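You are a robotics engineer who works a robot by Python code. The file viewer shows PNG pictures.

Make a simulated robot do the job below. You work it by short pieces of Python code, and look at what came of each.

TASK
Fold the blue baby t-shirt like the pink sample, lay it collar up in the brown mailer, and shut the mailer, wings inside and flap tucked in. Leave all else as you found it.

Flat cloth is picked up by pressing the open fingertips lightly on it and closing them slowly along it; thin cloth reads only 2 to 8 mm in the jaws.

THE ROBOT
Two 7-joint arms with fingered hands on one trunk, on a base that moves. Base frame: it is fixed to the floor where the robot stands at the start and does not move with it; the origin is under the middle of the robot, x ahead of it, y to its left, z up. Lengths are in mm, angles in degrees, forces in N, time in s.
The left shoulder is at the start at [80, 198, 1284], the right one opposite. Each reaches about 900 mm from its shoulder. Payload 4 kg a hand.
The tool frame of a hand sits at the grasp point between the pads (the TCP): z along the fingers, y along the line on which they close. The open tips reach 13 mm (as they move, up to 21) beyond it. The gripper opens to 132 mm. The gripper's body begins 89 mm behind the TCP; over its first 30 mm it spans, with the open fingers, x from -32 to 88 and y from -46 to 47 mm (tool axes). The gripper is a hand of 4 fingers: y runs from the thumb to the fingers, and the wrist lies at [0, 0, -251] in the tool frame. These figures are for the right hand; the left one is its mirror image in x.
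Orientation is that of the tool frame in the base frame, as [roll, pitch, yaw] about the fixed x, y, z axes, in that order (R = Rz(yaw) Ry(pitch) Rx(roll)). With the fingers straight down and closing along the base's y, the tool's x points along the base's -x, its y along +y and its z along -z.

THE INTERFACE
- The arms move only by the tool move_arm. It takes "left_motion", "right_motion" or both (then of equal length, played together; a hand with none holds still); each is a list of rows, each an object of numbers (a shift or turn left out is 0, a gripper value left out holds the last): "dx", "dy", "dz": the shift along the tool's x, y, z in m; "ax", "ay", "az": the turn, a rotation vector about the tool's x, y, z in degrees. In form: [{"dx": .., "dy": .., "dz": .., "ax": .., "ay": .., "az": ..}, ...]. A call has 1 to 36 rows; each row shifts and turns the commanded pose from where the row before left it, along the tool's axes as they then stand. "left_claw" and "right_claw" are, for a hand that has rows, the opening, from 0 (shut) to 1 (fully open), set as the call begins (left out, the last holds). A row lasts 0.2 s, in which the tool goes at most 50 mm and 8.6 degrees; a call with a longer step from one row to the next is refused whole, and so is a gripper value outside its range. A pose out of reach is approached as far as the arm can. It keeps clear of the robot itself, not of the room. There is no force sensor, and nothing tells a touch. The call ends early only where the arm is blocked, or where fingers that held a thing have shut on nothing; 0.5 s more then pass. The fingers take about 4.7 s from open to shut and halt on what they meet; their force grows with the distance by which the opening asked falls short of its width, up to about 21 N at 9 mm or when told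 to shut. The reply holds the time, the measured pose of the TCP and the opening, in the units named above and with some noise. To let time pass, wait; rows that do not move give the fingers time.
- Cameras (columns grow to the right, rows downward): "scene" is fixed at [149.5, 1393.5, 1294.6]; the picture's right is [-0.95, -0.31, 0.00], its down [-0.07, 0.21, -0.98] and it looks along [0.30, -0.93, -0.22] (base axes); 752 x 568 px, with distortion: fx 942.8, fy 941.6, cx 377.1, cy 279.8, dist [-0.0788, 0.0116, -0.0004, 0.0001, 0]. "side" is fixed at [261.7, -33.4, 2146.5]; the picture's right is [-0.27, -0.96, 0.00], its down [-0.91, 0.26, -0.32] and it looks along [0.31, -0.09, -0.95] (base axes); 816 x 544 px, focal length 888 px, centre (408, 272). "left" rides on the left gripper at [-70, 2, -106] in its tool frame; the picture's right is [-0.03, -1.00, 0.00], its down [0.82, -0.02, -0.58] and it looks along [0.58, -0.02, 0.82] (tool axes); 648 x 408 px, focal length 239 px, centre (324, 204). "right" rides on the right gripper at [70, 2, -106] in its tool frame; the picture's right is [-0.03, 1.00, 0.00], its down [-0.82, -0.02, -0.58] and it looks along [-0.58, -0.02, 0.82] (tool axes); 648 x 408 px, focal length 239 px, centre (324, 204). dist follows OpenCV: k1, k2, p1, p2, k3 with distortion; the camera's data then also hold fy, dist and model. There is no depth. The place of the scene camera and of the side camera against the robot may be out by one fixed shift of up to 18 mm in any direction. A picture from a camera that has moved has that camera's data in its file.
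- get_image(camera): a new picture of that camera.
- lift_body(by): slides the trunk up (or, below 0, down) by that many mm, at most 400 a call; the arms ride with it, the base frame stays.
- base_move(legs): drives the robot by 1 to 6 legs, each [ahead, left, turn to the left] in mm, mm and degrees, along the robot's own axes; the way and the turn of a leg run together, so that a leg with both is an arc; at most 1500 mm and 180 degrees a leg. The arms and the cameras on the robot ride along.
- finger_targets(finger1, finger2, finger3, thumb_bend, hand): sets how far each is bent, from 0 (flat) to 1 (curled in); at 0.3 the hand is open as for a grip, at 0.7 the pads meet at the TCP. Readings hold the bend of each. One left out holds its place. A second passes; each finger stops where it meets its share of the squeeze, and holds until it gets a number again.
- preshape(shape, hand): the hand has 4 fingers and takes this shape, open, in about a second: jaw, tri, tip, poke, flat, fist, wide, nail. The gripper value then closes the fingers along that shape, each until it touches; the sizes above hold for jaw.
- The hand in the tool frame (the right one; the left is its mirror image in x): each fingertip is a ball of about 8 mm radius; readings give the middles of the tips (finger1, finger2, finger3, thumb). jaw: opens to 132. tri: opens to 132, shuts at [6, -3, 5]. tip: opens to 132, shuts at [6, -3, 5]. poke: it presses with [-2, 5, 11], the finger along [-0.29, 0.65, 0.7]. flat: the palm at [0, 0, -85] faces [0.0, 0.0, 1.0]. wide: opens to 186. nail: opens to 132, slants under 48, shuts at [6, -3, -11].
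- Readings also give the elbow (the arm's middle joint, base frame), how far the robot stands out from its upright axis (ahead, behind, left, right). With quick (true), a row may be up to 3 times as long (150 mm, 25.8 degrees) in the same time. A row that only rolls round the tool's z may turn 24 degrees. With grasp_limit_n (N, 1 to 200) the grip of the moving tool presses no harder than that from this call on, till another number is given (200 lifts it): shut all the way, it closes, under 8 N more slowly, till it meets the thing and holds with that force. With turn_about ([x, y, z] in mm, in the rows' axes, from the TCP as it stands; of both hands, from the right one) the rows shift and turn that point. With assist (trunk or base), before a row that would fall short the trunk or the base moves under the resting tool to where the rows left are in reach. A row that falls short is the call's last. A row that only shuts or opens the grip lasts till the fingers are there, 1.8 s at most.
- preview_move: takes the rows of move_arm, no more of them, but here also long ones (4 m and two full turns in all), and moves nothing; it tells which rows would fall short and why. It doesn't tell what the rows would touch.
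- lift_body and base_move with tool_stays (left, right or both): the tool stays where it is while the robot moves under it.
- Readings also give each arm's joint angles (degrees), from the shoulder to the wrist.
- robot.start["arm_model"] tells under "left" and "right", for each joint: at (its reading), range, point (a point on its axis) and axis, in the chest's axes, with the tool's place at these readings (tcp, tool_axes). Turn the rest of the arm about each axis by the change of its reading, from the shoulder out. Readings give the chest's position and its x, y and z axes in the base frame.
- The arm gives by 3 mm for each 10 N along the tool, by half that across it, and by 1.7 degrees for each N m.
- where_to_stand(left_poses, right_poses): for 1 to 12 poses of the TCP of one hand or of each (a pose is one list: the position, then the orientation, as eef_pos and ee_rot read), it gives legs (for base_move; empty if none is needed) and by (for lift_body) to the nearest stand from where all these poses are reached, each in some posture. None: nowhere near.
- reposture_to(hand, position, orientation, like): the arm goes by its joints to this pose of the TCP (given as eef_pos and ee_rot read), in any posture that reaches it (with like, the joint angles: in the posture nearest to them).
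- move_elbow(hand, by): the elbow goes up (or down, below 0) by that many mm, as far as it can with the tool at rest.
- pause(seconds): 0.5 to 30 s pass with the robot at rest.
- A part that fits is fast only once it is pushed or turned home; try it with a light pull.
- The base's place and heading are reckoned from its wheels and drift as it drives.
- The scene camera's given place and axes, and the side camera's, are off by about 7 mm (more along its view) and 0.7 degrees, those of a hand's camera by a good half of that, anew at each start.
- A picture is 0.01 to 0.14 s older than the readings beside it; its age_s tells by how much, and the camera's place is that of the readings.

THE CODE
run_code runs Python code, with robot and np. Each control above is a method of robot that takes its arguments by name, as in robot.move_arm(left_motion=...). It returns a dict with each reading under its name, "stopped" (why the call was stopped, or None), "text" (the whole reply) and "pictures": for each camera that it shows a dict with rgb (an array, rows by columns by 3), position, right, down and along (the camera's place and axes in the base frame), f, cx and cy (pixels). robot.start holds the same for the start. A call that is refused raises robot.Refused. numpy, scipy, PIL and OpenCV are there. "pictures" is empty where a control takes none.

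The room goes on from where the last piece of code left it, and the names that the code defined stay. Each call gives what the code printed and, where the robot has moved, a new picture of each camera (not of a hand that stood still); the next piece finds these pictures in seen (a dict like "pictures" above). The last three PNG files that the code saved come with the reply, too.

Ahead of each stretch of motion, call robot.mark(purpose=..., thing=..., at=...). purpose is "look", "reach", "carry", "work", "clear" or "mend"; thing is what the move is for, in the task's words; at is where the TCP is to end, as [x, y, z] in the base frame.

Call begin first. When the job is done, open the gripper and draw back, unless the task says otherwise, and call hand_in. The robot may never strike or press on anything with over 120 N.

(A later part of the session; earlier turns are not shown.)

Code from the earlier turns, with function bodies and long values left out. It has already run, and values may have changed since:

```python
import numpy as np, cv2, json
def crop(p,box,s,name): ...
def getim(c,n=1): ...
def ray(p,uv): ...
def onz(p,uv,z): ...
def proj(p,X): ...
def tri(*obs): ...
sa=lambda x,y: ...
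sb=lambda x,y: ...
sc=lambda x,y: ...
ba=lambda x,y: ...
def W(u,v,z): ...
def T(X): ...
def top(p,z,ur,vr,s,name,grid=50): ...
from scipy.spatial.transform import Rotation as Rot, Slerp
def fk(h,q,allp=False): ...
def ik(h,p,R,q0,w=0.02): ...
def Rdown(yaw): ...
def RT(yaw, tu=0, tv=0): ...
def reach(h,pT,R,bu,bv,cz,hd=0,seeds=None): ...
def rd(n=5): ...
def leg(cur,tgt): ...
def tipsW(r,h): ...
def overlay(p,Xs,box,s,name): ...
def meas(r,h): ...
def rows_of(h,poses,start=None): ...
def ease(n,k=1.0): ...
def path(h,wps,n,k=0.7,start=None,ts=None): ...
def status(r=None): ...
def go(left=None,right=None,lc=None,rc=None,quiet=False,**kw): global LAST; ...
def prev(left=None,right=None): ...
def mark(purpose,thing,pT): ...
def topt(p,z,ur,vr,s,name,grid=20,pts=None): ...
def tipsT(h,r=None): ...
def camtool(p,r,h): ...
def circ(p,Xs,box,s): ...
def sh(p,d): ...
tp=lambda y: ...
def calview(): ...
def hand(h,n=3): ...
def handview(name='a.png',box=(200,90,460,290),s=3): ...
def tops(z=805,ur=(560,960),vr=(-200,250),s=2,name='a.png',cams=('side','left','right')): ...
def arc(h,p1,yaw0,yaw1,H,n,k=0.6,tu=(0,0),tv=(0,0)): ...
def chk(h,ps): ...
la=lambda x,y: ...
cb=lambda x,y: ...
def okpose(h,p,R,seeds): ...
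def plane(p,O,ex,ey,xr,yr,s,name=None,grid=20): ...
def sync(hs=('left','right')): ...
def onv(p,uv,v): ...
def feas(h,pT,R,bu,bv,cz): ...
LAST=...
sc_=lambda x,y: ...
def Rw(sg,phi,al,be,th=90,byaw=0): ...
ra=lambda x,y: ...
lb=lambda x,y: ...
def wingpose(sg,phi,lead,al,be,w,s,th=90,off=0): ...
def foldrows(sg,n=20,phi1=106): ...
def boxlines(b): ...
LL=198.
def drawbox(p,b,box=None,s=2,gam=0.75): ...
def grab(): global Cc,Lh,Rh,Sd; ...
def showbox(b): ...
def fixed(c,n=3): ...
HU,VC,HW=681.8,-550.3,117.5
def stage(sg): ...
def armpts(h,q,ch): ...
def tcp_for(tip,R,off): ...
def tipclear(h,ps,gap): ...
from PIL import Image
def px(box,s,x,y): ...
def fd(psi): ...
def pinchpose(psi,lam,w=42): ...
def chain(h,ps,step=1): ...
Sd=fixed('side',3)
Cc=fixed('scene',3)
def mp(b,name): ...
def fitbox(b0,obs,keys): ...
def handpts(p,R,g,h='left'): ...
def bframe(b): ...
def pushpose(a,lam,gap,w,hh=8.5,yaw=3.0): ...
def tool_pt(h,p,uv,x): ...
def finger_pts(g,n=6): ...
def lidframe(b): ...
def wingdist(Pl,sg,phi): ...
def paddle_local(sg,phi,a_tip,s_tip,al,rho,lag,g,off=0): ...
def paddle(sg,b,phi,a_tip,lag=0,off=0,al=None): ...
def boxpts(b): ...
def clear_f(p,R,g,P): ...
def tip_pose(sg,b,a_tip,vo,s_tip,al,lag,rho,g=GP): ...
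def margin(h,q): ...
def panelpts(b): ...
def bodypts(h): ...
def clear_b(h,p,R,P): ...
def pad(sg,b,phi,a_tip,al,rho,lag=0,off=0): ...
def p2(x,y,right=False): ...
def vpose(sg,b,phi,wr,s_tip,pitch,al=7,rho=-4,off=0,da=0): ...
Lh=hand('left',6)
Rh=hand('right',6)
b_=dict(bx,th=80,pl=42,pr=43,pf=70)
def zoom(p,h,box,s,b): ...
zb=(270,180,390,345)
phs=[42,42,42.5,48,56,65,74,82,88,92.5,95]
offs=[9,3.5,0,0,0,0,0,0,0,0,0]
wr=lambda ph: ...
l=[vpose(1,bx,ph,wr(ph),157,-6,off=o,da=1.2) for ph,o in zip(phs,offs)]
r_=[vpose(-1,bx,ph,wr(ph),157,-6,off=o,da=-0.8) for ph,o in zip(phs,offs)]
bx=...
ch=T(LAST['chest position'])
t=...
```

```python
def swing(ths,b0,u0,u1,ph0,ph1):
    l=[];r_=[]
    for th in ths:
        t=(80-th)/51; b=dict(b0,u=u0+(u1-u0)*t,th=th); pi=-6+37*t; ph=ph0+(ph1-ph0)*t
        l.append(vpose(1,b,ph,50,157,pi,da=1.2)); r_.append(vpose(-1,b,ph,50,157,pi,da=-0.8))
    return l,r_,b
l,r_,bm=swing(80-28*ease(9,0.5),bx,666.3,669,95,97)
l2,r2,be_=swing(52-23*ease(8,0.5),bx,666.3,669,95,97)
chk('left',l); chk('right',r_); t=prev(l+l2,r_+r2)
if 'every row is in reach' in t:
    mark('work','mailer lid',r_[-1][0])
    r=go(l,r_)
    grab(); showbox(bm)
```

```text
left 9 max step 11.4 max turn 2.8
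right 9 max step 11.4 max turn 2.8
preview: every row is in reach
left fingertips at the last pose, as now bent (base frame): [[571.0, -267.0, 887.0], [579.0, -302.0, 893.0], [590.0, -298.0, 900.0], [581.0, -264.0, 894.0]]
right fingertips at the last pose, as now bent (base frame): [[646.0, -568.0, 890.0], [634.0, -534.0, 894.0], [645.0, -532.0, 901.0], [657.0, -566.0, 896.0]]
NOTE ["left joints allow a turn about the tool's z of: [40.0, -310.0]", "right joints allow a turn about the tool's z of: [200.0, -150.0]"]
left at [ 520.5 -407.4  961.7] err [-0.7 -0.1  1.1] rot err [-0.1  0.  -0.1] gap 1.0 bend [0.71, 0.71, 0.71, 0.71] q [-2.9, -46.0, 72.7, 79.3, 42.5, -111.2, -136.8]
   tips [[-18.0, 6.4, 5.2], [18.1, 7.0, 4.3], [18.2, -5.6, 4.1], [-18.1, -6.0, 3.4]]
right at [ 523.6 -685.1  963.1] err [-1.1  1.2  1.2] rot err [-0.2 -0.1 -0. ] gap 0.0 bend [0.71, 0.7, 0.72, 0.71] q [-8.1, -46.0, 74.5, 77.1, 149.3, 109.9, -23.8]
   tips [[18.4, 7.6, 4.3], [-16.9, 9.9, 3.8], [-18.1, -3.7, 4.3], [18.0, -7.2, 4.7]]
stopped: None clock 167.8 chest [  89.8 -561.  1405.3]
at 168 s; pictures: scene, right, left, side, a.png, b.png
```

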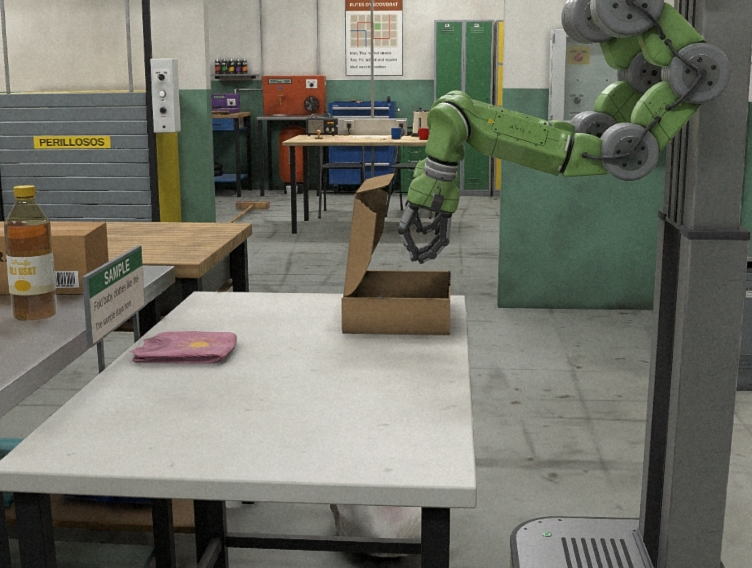

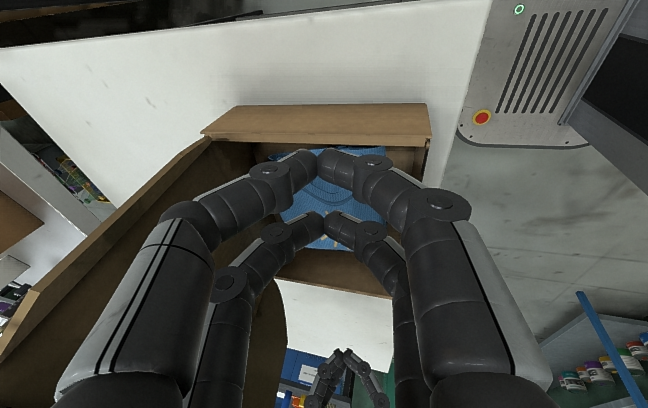

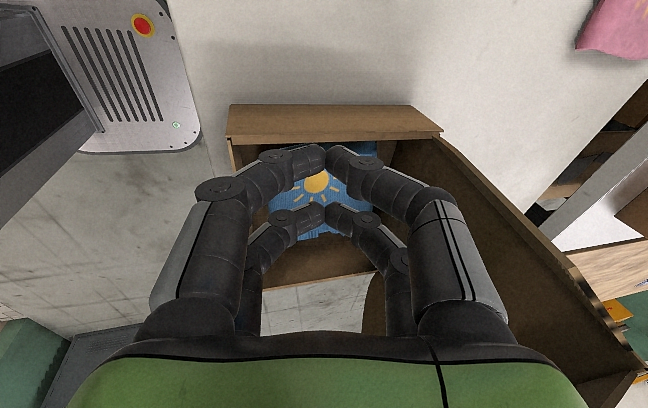

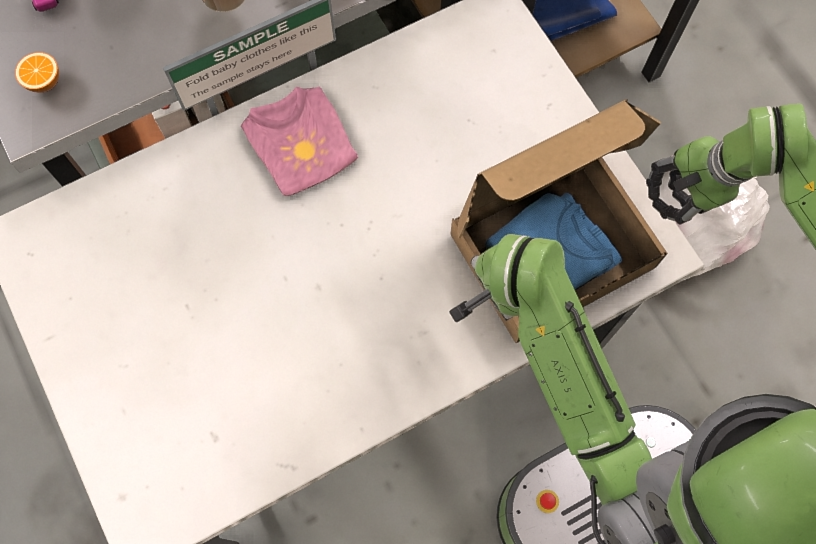

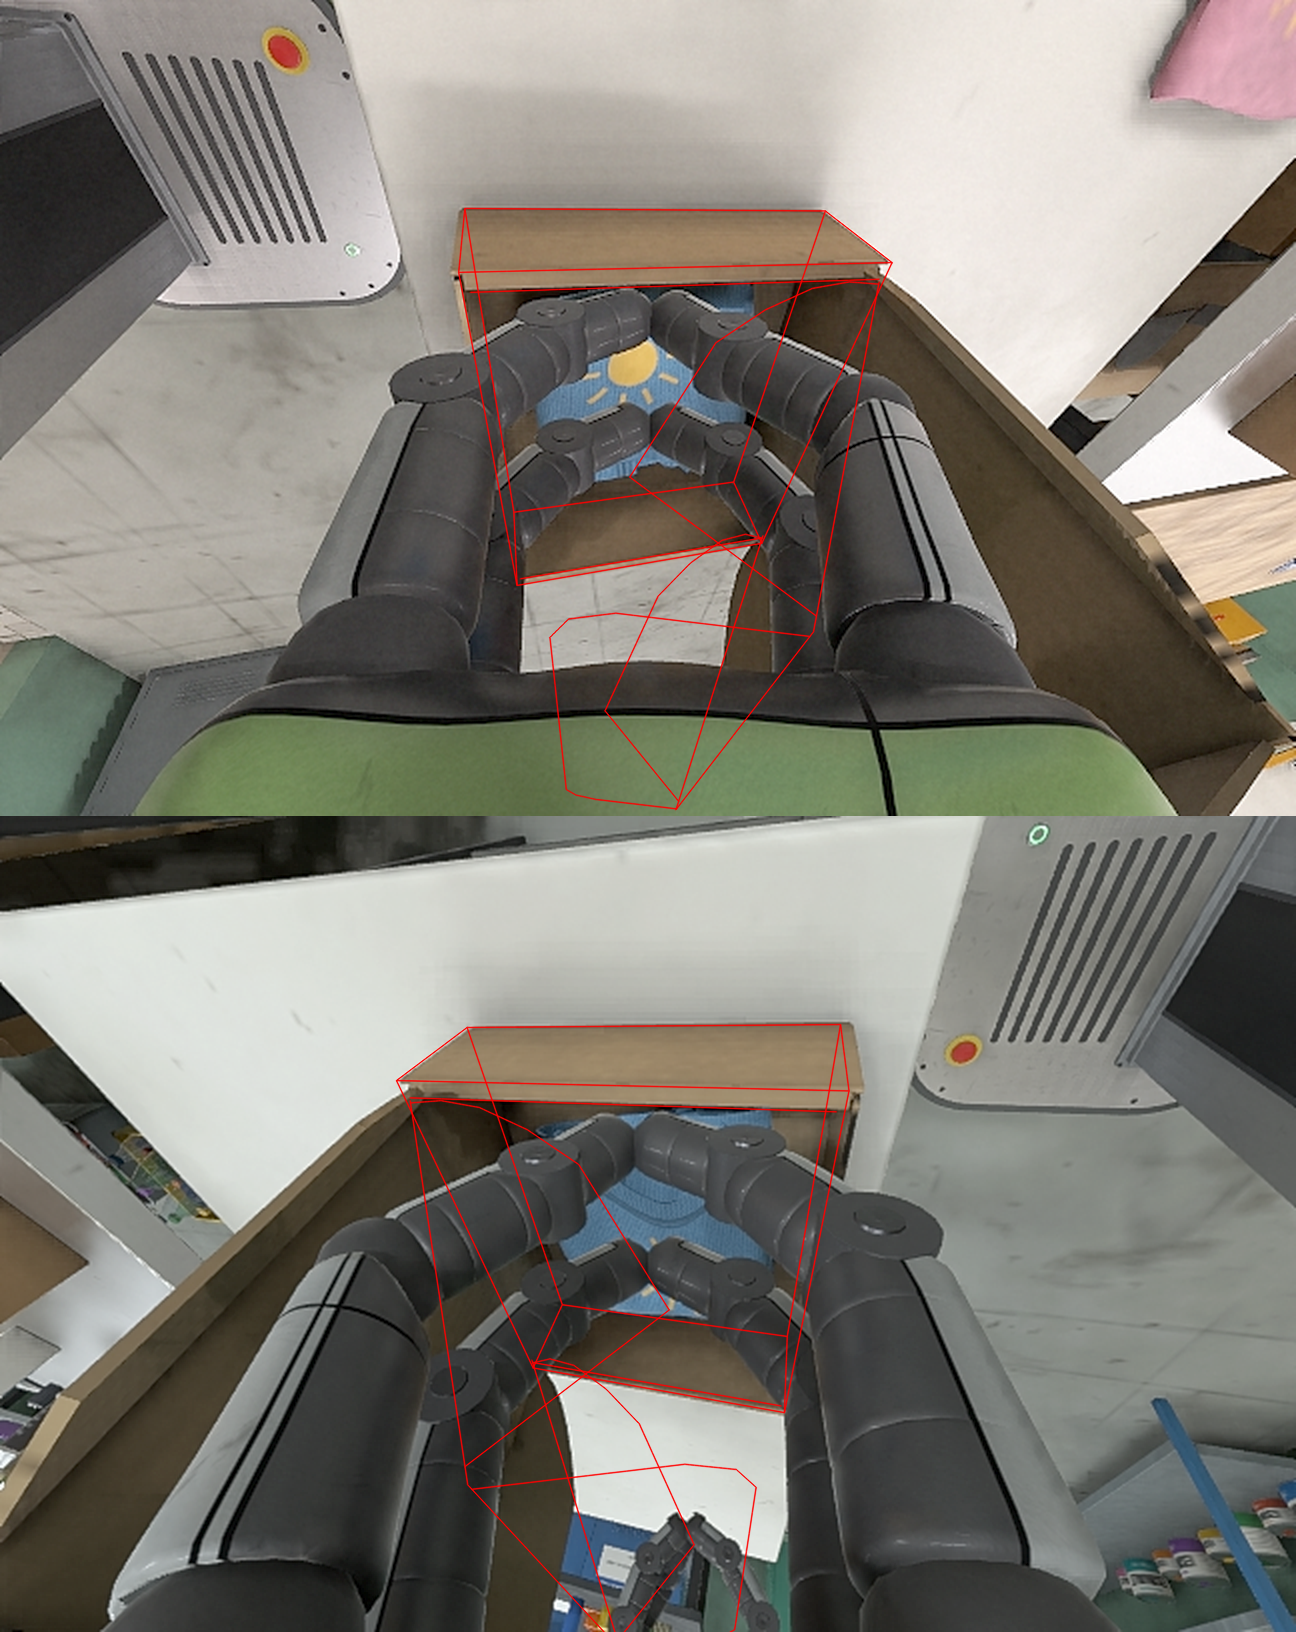

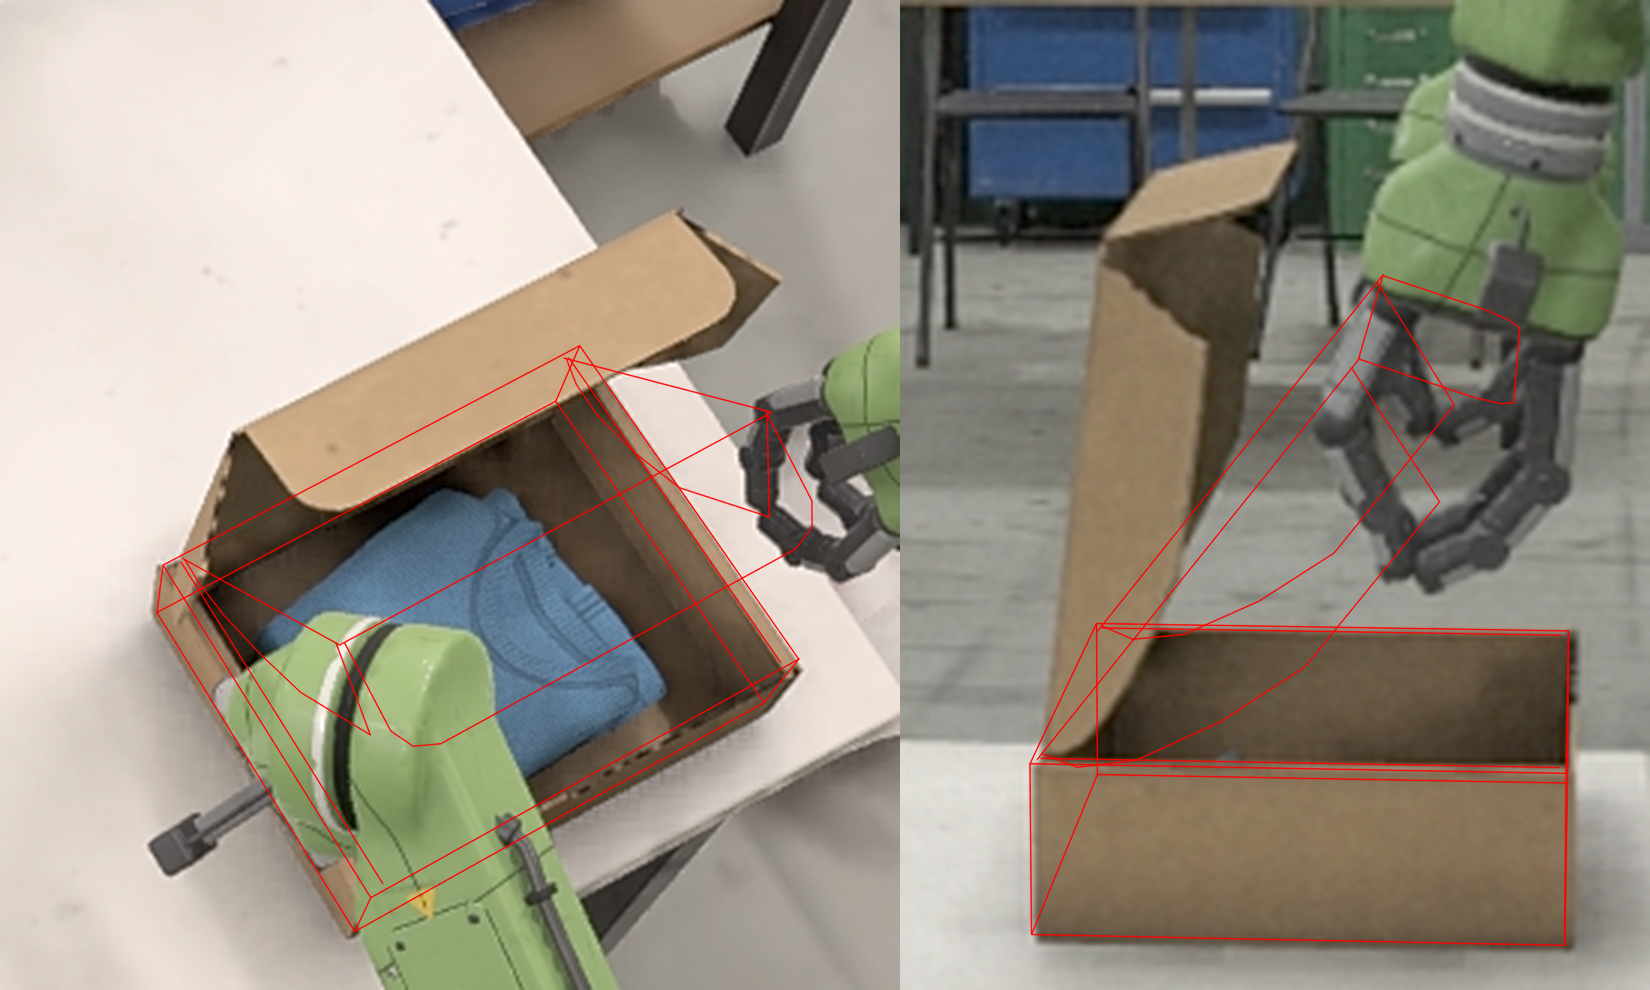

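```python
def s3(x,y): return (400+x/3-.5,30+y/3-.5)
def c5(x,y): return (315+(x-900)/5-.5,145+y/5-.5)
obs=[(Lh,('box',-202.5,128.5,801.5),p2(460,209)),(Lh,('box',1.5,128.5,801.5),p2(823,211)),(Lh,('box',-202.5,128.5,869),p2(450,274)),(Lh,('box',1.5,128.5,869),p2(888,263)),
(Lh,[('wing',1,58,92),('wing',1,58,174)],p2(1060,450)),(Lh,[('wing',-1,58,92),('wing',-1,58,174)],p2(724,660)),
(Rh,('box',-202.5,-128.5,801.5),p2(851,1024,1)),(Rh,('box',1.5,-128.5,801.5),p2(474,1027,1)),(Rh,('box',-202.5,-128.5,869),p2(864,1092,1)),(Rh,('box',1.5,-128.5,869),p2(401,1080,1)),
(Rh,[('wing',-1,58,92),('wing',-1,58,174)],p2(150,1325,1)),(Rh,[('wing',1,58,92),('wing',1,58,174)],p2(572,1550,1)),
(Sd,('lid',-HW,LL),s3(680,210)),(Sd,('lid',HW,LL),s3(238,432)),(Sd,('wing',-1,58,174),s3(781,281)),(Sd,[('flap',97,61),('flap',-97,61)],s3(540,413)),
(Cc,('lid',HW,LL),c5(1101,245)),(Cc,('wing',1,58,174),c5(1207,343)),(Cc,('wing',-1,58,174),c5(1262,235))]
bx=fitbox(dict(u=664,v=-546,yaw=0,th=83,pl=46,pr=46,pf=70),obs,['u','v','yaw','th','pl','pr','pf'])
showbox(bx)
```

```text
{'u': 664.2, 'v': -546.5, 'yaw': 0.2, 'th': 83.6, 'pl': 51.4, 'pr': 50.7, 'pf': 72.0} res [-0.7 -0.2 -1.1  0.8  0.4 -0.6 -0.7  0.7  0.1  1.3 -0.4  0.6 -0.3 -0.1 -1.4 -0.   1.3 -0.1 -0.   5.9 -0.4 -0.3  0.1  1.4 -0.4 -1.7 -0.   0.2  1.2  0.1  0.
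  0.4  0.3]
at 168 s; pictures: a.png, b.png
```

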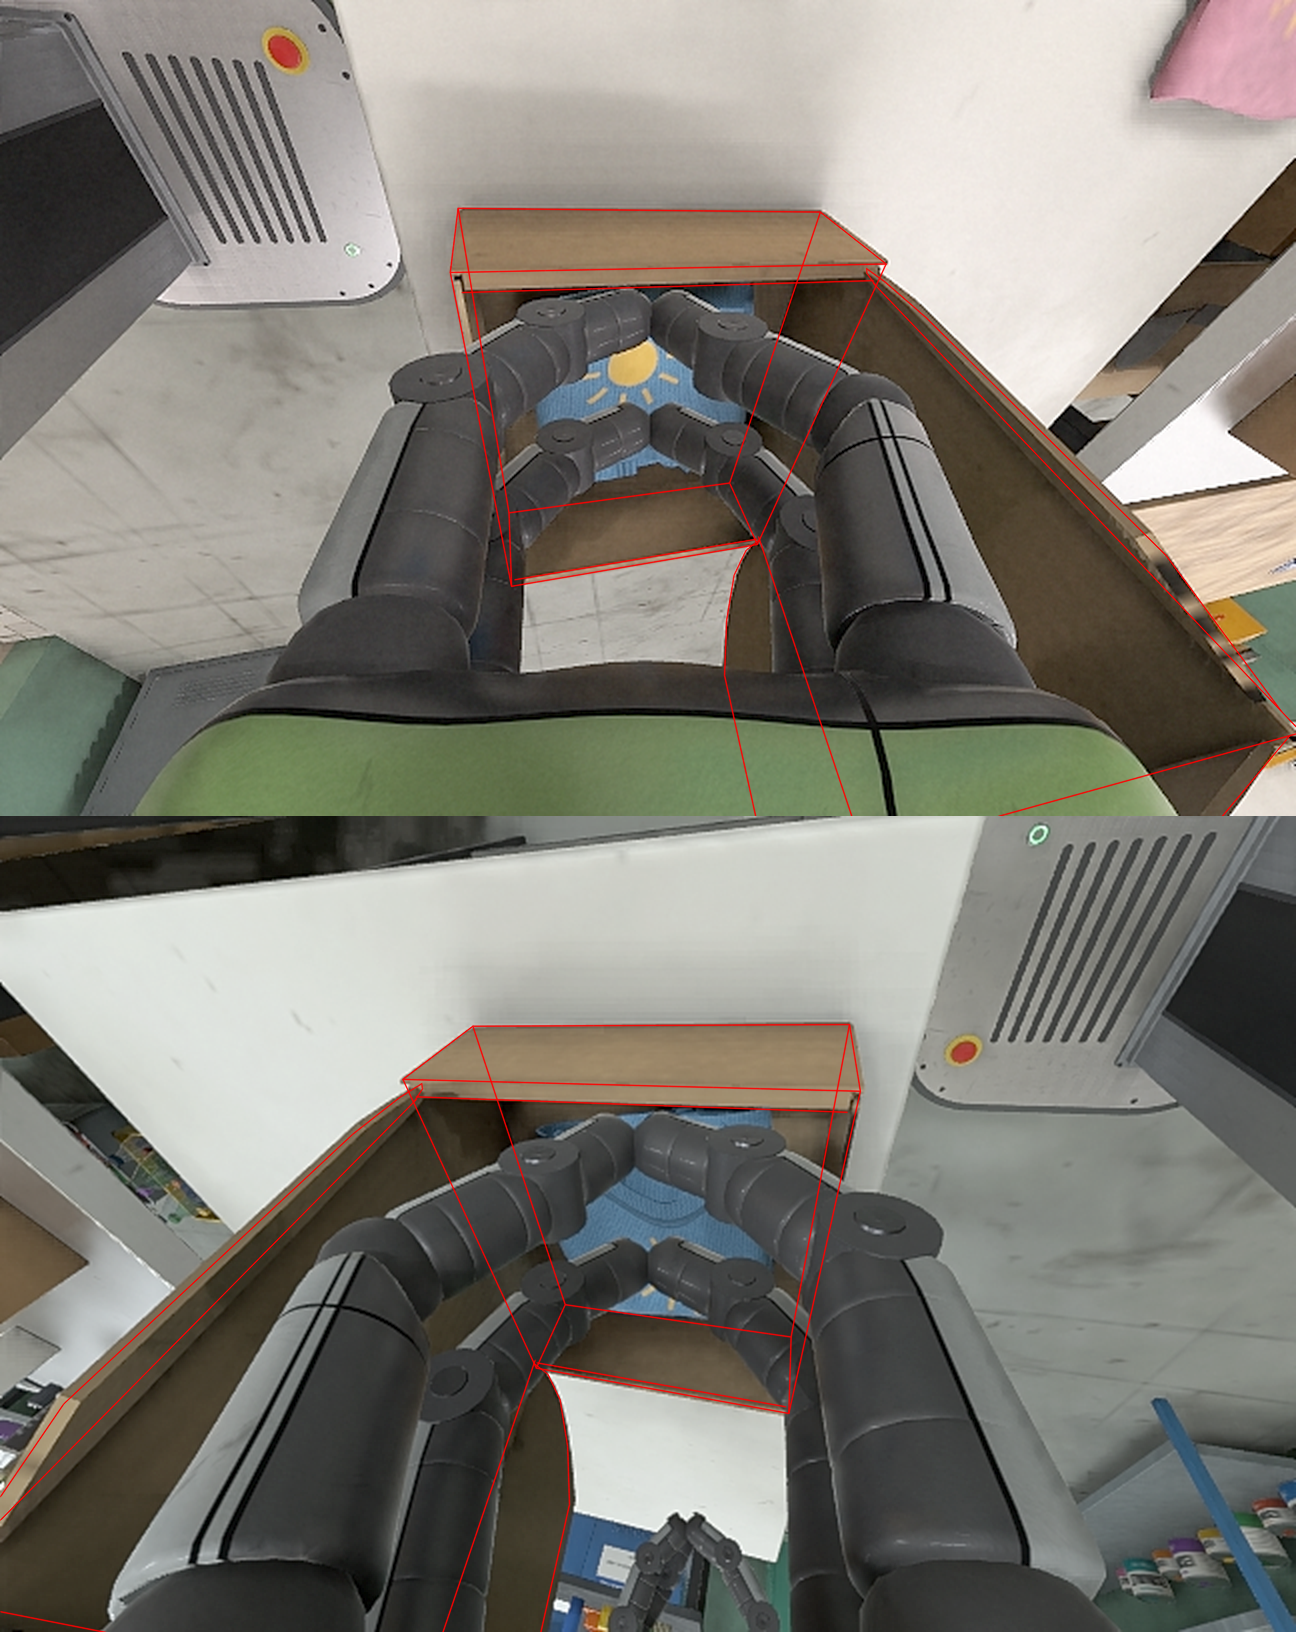

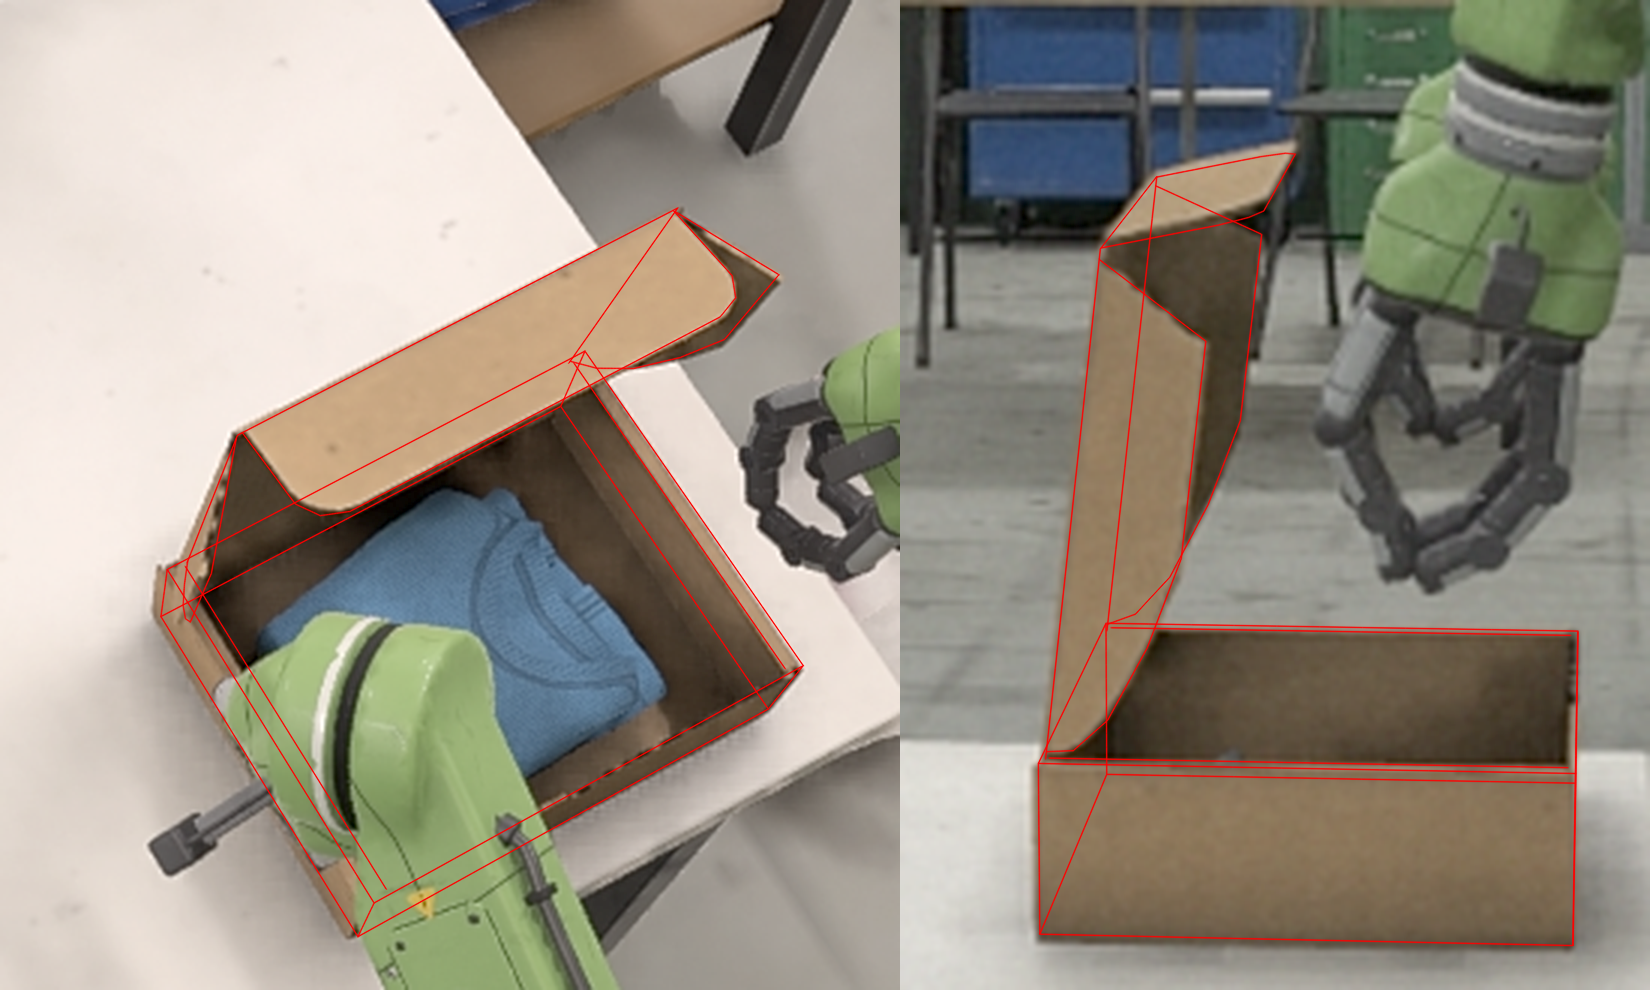

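```python
print(bx)
status()
```

```text
{'u': 664.2, 'v': -546.5, 'yaw': 0.2, 'th': 83.6, 'pl': 51.4, 'pr': 50.7, 'pf': 72.0}
left at [ 520.5 -407.4  961.7] err [-0.7 -0.1  1.1] rot err [-0.1  0.  -0.1] gap 1.0 bend [0.71, 0.71, 0.71, 0.71] q [-2.9, -46.0, 72.7, 79.3, 42.5, -111.2, -136.8]
   tips [[-18.0, 6.4, 5.2], [18.1, 7.0, 4.3], [18.2, -5.6, 4.1], [-18.1, -6.0, 3.4]]
right at [ 523.6 -685.1  963.1] err [-1.1  1.2  1.2] rot err [-0.2 -0.1 -0. ] gap 0.0 bend [0.71, 0.7, 0.72, 0.71] q [-8.1, -46.0, 74.5, 77.1, 149.3, 109.9, -23.8]
   tips [[18.4, 7.6, 4.3], [-16.9, 9.9, 3.8], [-18.1, -3.7, 4.3], [18.0, -7.2, 4.7]]
stopped: None clock 167.8 chest [  89.8 -561.  1405.3]
at 168 s; pictures: none, as the robot has not moved
```

```python
grab(); showbox(bx)
```

```text
at 168 s; pictures: a.png, b.png
```

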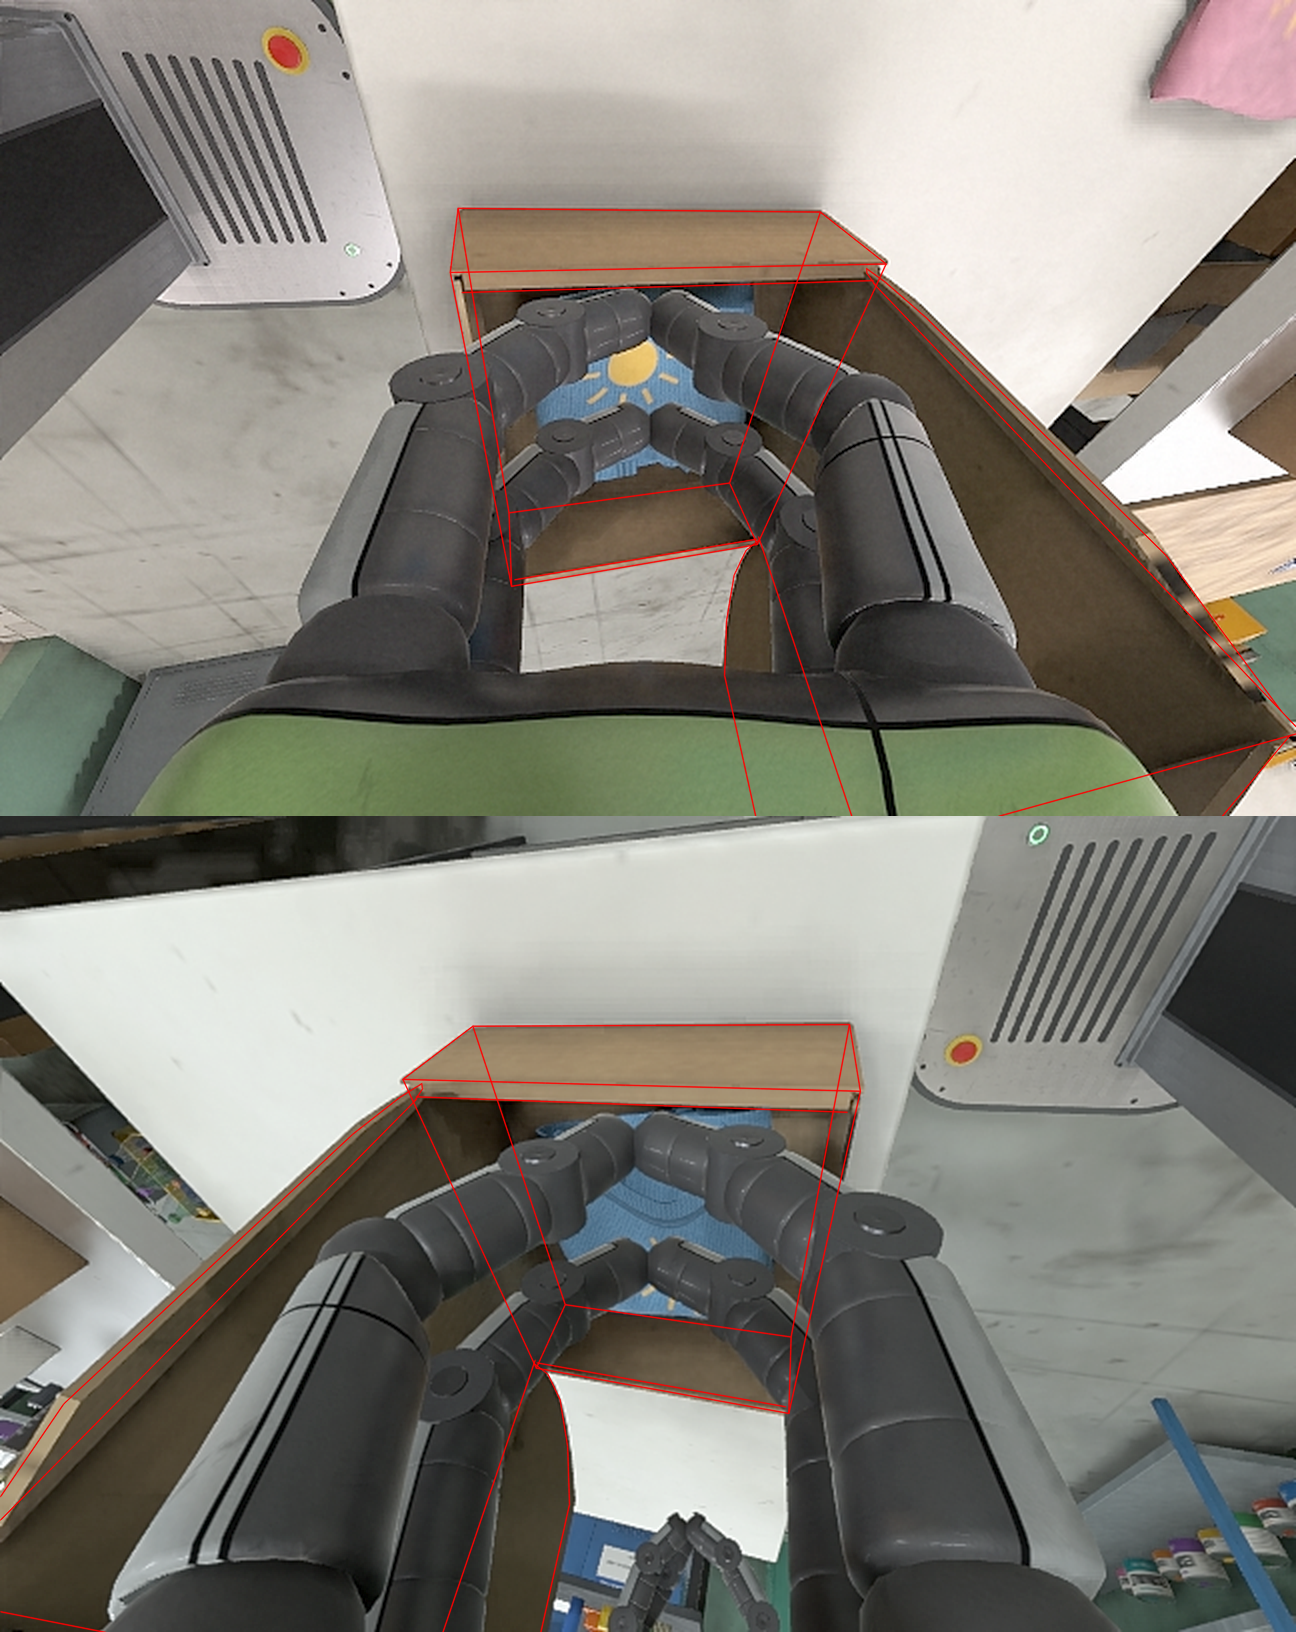

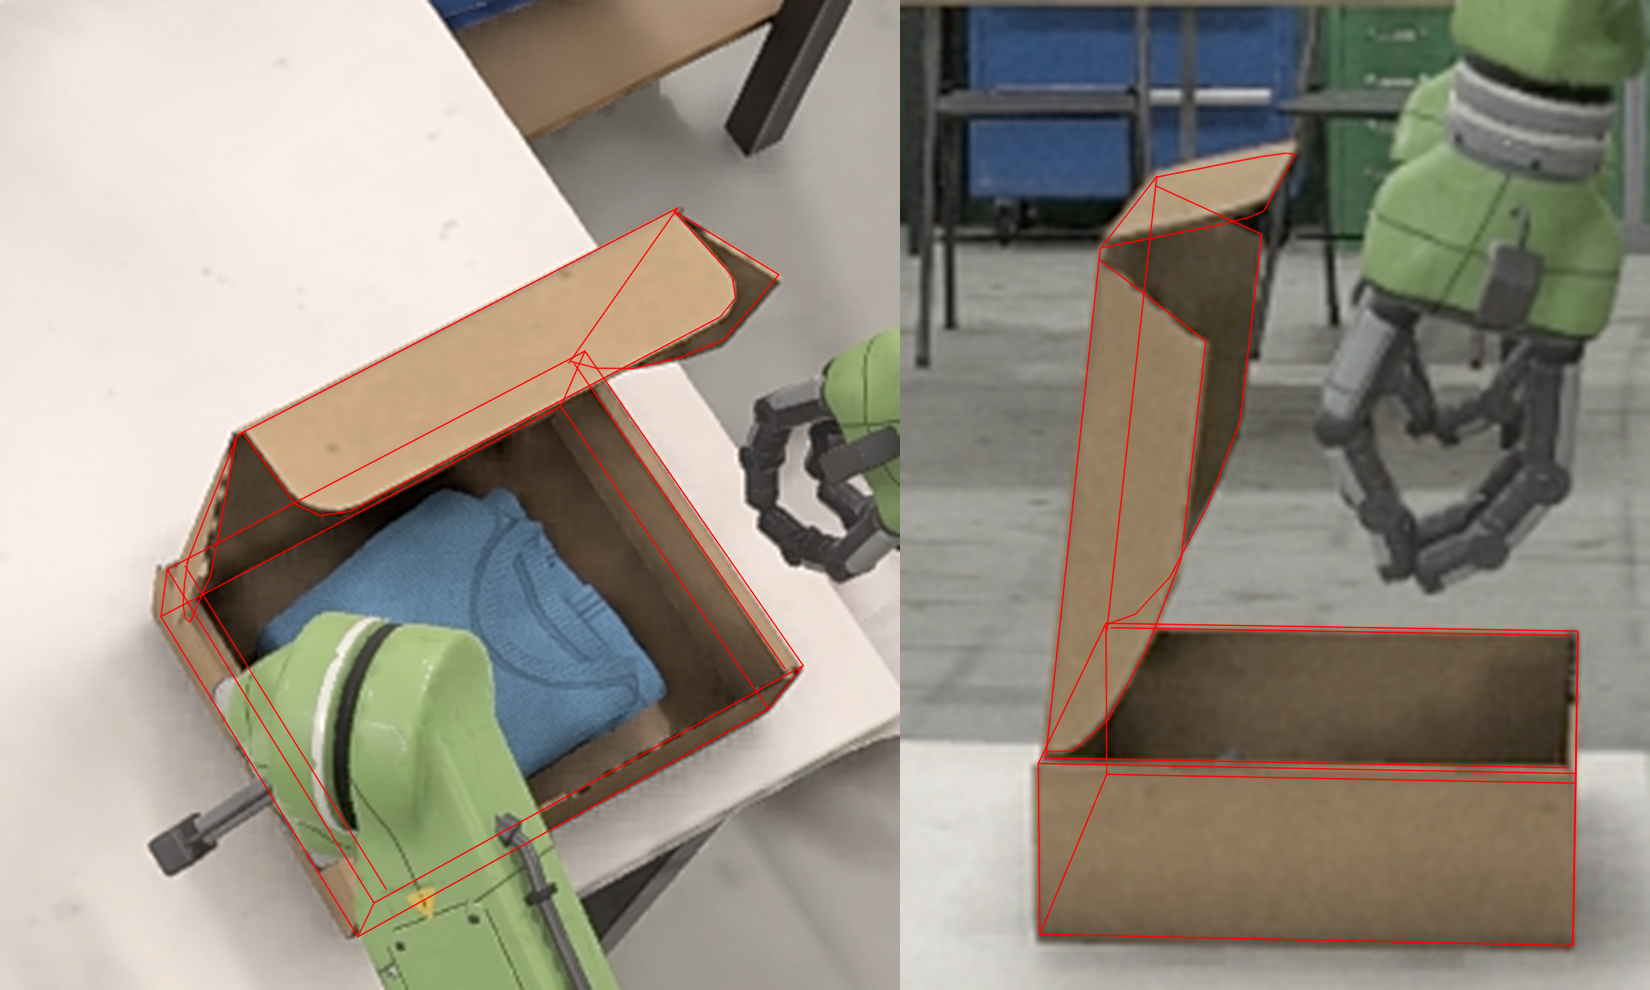

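```python
ST=135; GP=40; ch=T(LAST['chest position'])
bx['v']=-546.2
PIT=17; lag0=90-bx['th']-PIT
def wedge(sg,R,b):
    O_,M_=lidframe(b); n=M_.T@R[:,0]; n=n*np.sign(n[1]*sg); return np.degrees(np.arctan2(n[0],abs(n[1]))),np.degrees(np.arcsin(n[2]))
for al,rho in[(6,-3),(6,-1),(6,0),(6,2)]:
    for phi in (51,60,70,80,86,90):
        a=min(58*np.sin(np.radians(phi))-20,38)
        p,R,info=paddle_local(1,phi,a,ST,al,rho,lag0,GP)
        O_,M_=lidframe(bx)
        print(al,rho,phi,round(a,1),info,np.round(p,1),'wedge',np.round(wedge(1,M_@R,bx),1))
```

```text
6 -3 51 25.1 (np.float64(163.0), np.int64(7), np.float64(65.0)) [  0.9 182.9 142.9] wedge [-1.9 -6.4]
6 -3 60 30.2 (np.float64(155.5), np.int64(7), np.float64(63.7)) [ -4.2 175.4 142.9] wedge [-1.9 -6.4]
6 -3 70 34.5 (np.float64(146.5), np.int64(7), np.float64(62.1)) [ -8.5 166.4 142.9] wedge [-1.9 -6.4]
6 -3 80 37.1 (np.float64(136.75), np.int64(7), np.float64(60.3)) [-11.1 156.6 142.9] wedge [-1.9 -6.4]
6 -3 86 37.9 (np.float64(130.75), np.int64(5), np.float64(56.0)) [-11.8 150.6 142.9] wedge [-1.9 -6.4]
6 -3 90 38.0 (np.float64(126.75), np.int64(5), np.float64(55.3)) [-12.  146.6 142.9] wedge [-1.9 -6.4]
6 -1 51 25.1 (np.float64(162.5), np.int64(7), np.float64(65.0)) [  1.6 181.4 143.1] wedge [ 0.1 -6.1]
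6 -1 60 30.2 (np.float64(155.0), np.int64(7), np.float64(63.7)) [ -3.6 173.9 143.1] wedge [ 0.1 -6.1]
6 -1 70 34.5 (np.float64(145.75), np.int64(7), np.float64(62.0)) [ -7.9 164.7 143.1] wedge [ 0.1 -6.1]
6 -1 80 37.1 (np.float64(136.0), np.int64(7), np.float64(60.3)) [-10.5 154.9 143.1] wedge [ 0.1 -6.1]
6 -1 86 37.9 (np.float64(130.25), np.int64(5), np.float64(56.0)) [-11.2 149.2 143.1] wedge [ 0.1 -6.1]
6 -1 90 38.0 (np.float64(126.75), np.int64(0), np.float64(38.0)) [-11.4 145.7 143.1] wedge [ 0.1 -6.1]
6 0 51 25.1 (np.float64(162.25), np.int64(7), np.float64(65.0)) [  1.9 180.7 143.2] wedge [ 1.1 -5.9]
6 0 60 30.2 (np.float64(154.75), np.int64(7), np.float64(63.7)) [ -3.3 173.2 143.2] wedge [ 1.1 -5.9]
6 0 70 34.5 (np.float64(145.5), np.int64(7), np.float64(62.1)) [ -7.5 163.9 143.2] wedge [ 1.1 -5.9]
6 0 80 37.1 (np.float64(135.75), np.int64(7), np.float64(60.3)) [-10.2 154.2 143.2] wedge [ 1.1 -5.9]
6 0 86 37.9 (np.float64(130.0), np.int64(5), np.float64(56.0)) [-10.9 148.4 143.2] wedge [ 1.1 -5.9]
6 0 90 38.0 (np.float64(126.75), np.int64(0), np.float64(38.0)) [-11.  145.2 143.2] wedge [ 1.1 -5.9]
6 2 51 25.1 (np.float64(161.75), np.int64(5), np.float64(62.1)) [  2.5 179.2 143.4] wedge [ 3.1 -5.5]
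6 2 60 30.2 (np.float64(154.25), np.int64(5), np.float64(60.6)) [ -2.7 171.7 143.4] wedge [ 3.1 -5.5]
6 2 70 34.5 (np.float64(145.0), np.int64(5), np.float64(58.8)) [ -7.  162.4 143.4] wedge [ 3.1 -5.5]
6 2 80 37.1 (np.float64(135.25), np.int64(5), np.float64(57.0)) [ -9.6 152.7 143.4] wedge [ 3.1 -5.5]
6 2 86 37.9 (np.float64(129.5), np.int64(0), np.float64(38.6)) [-10.3 146.9 143.4] wedge [ 3.1 -5.5]
6 2 90 38.0 (np.float64(126.75), np.int64(0), np.float64(38.0)) [-10.5 144.2 143.4] wedge [ 3.1 -5.5]
at 168 s; pictures: none, as the robot has not moved
```

```python
from scipy.optimize import brentq
def paddle2(sg,phi,a_tip,s_tip,al,rho,lag,g,off=0):
    R=Rot.from_euler('y',lag,degrees=True).as_matrix()@Rw(sg,0,al,0)@Rot.from_euler('z',rho*sg,degrees=True).as_matrix()
    F=finger_pts(g,40); Pw=F[:,:3]@R.T; t=R@np.array([18*sg,g/2+8,5])
    def dd(vo):
        p=np.array([-a_tip,sg*vo,s_tip])-t; d,w=wingdist(Pw+p,sg,phi); return d-F[:,3],w,p
    vo=200.
    while dd(vo)[0].min()>0 and vo>95: vo-=1
    vo=brentq(lambda x:dd(x)[0].min(),vo,vo+1) if vo>95 else vo
    d,w,p=dd(vo); j=d.argmin()
    return p+[0,sg*off,0],R,(vo,(j%120)/40,w[j],(Pw+p)[j][2])
for al,rho in[(6,-3),(6,-6),(4,-3),(3,0)]:
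    out=[]
    for phi in (51,60,70,80,86,90):
        a=min(58*np.sin(np.radians(phi))-20,38)
        v=[paddle2(1,phi,a+d,ST,al,rho,lag0,GP)[2] for d in(-8,-2,0,2,8)]
        out.append((phi,round(v[2][0],1),round(v[2][1],2),[round(np.degrees(np.arctan((v[i][0]-v[j][0])/dx)),1) for i,j,dx in((1,0,6),(3,1,4),(4,3,6))]))
    print(al,rho); [print('  ',o) for o in out]
```

```text
6 -3
   (51, 163.3, np.float64(1.12), [np.float64(3.2), np.float64(3.2), np.float64(0.2)])
   (60, 155.8, np.float64(1.12), [np.float64(3.2), np.float64(3.2), np.float64(0.2)])
   (70, 146.6, np.float64(1.12), [np.float64(3.2), np.float64(3.2), np.float64(0.2)])
   (80, 136.9, np.float64(1.12), [np.float64(3.2), np.float64(3.2), np.float64(0.2)])
   (86, 130.8, np.float64(1.12), [np.float64(3.2), np.float64(3.2), np.float64(0.2)])
   (90, 126.9, np.float64(0.98), [np.float64(0.0), np.float64(0.0), np.float64(-0.1)])
6 -6
   (51, 164.1, np.float64(1.15), [np.float64(1.2), np.float64(1.1), np.float64(-2.0)])
   (60, 156.6, np.float64(1.15), [np.float64(1.2), np.float64(1.1), np.float64(-2.0)])
   (70, 147.5, np.float64(1.15), [np.float64(1.2), np.float64(1.1), np.float64(-2.0)])
   (80, 137.7, np.float64(1.15), [np.float64(1.2), np.float64(1.1), np.float64(-2.0)])
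   (86, 131.7, np.float64(1.15), [np.float64(1.2), np.float64(1.1), np.float64(-2.0)])
   (90, 127.7, np.float64(0.98), [np.float64(0.0), np.float64(0.0), np.float64(-2.2)])
4 -3
   (51, 164.0, np.float64(1.18), [np.float64(-0.3), np.float64(-0.3), np.float64(-1.7)])
   (60, 156.5, np.float64(1.18), [np.float64(-0.3), np.float64(-0.3), np.float64(-1.7)])
   (70, 147.4, np.float64(1.18), [np.float64(-0.3), np.float64(-0.3), np.float64(-1.7)])
   (80, 137.6, np.float64(1.18), [np.float64(-0.3), np.float64(-0.3), np.float64(-1.7)])
   (86, 131.6, np.float64(1.18), [np.float64(-0.3), np.float64(-0.3), np.float64(-1.7)])
   (90, 127.5, np.float64(1.18), [np.float64(-0.3), np.float64(-0.3), np.float64(-1.7)])
3 0
   (51, 163.5, np.float64(1.18), [np.float64(-0.0), np.float64(-0.0), np.float64(-0.4)])
   (60, 156.0, np.float64(1.18), [np.float64(-0.0), np.float64(-0.0), np.float64(-0.4)])
   (70, 146.9, np.float64(1.18), [np.float64(-0.0), np.float64(-0.0), np.float64(-0.4)])
   (80, 137.1, np.float64(1.18), [np.float64(-0.0), np.float64(-0.0), np.float64(-0.4)])
   (86, 131.1, np.float64(1.18), [np.float64(-0.0), np.float64(-0.0), np.float64(-0.4)])
   (90, 127.0, np.float64(1.15), [np.float64(-0.0), np.float64(-0.0), np.float64(-0.4)])
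at 168 s; pictures: none, as the robot has not moved
```

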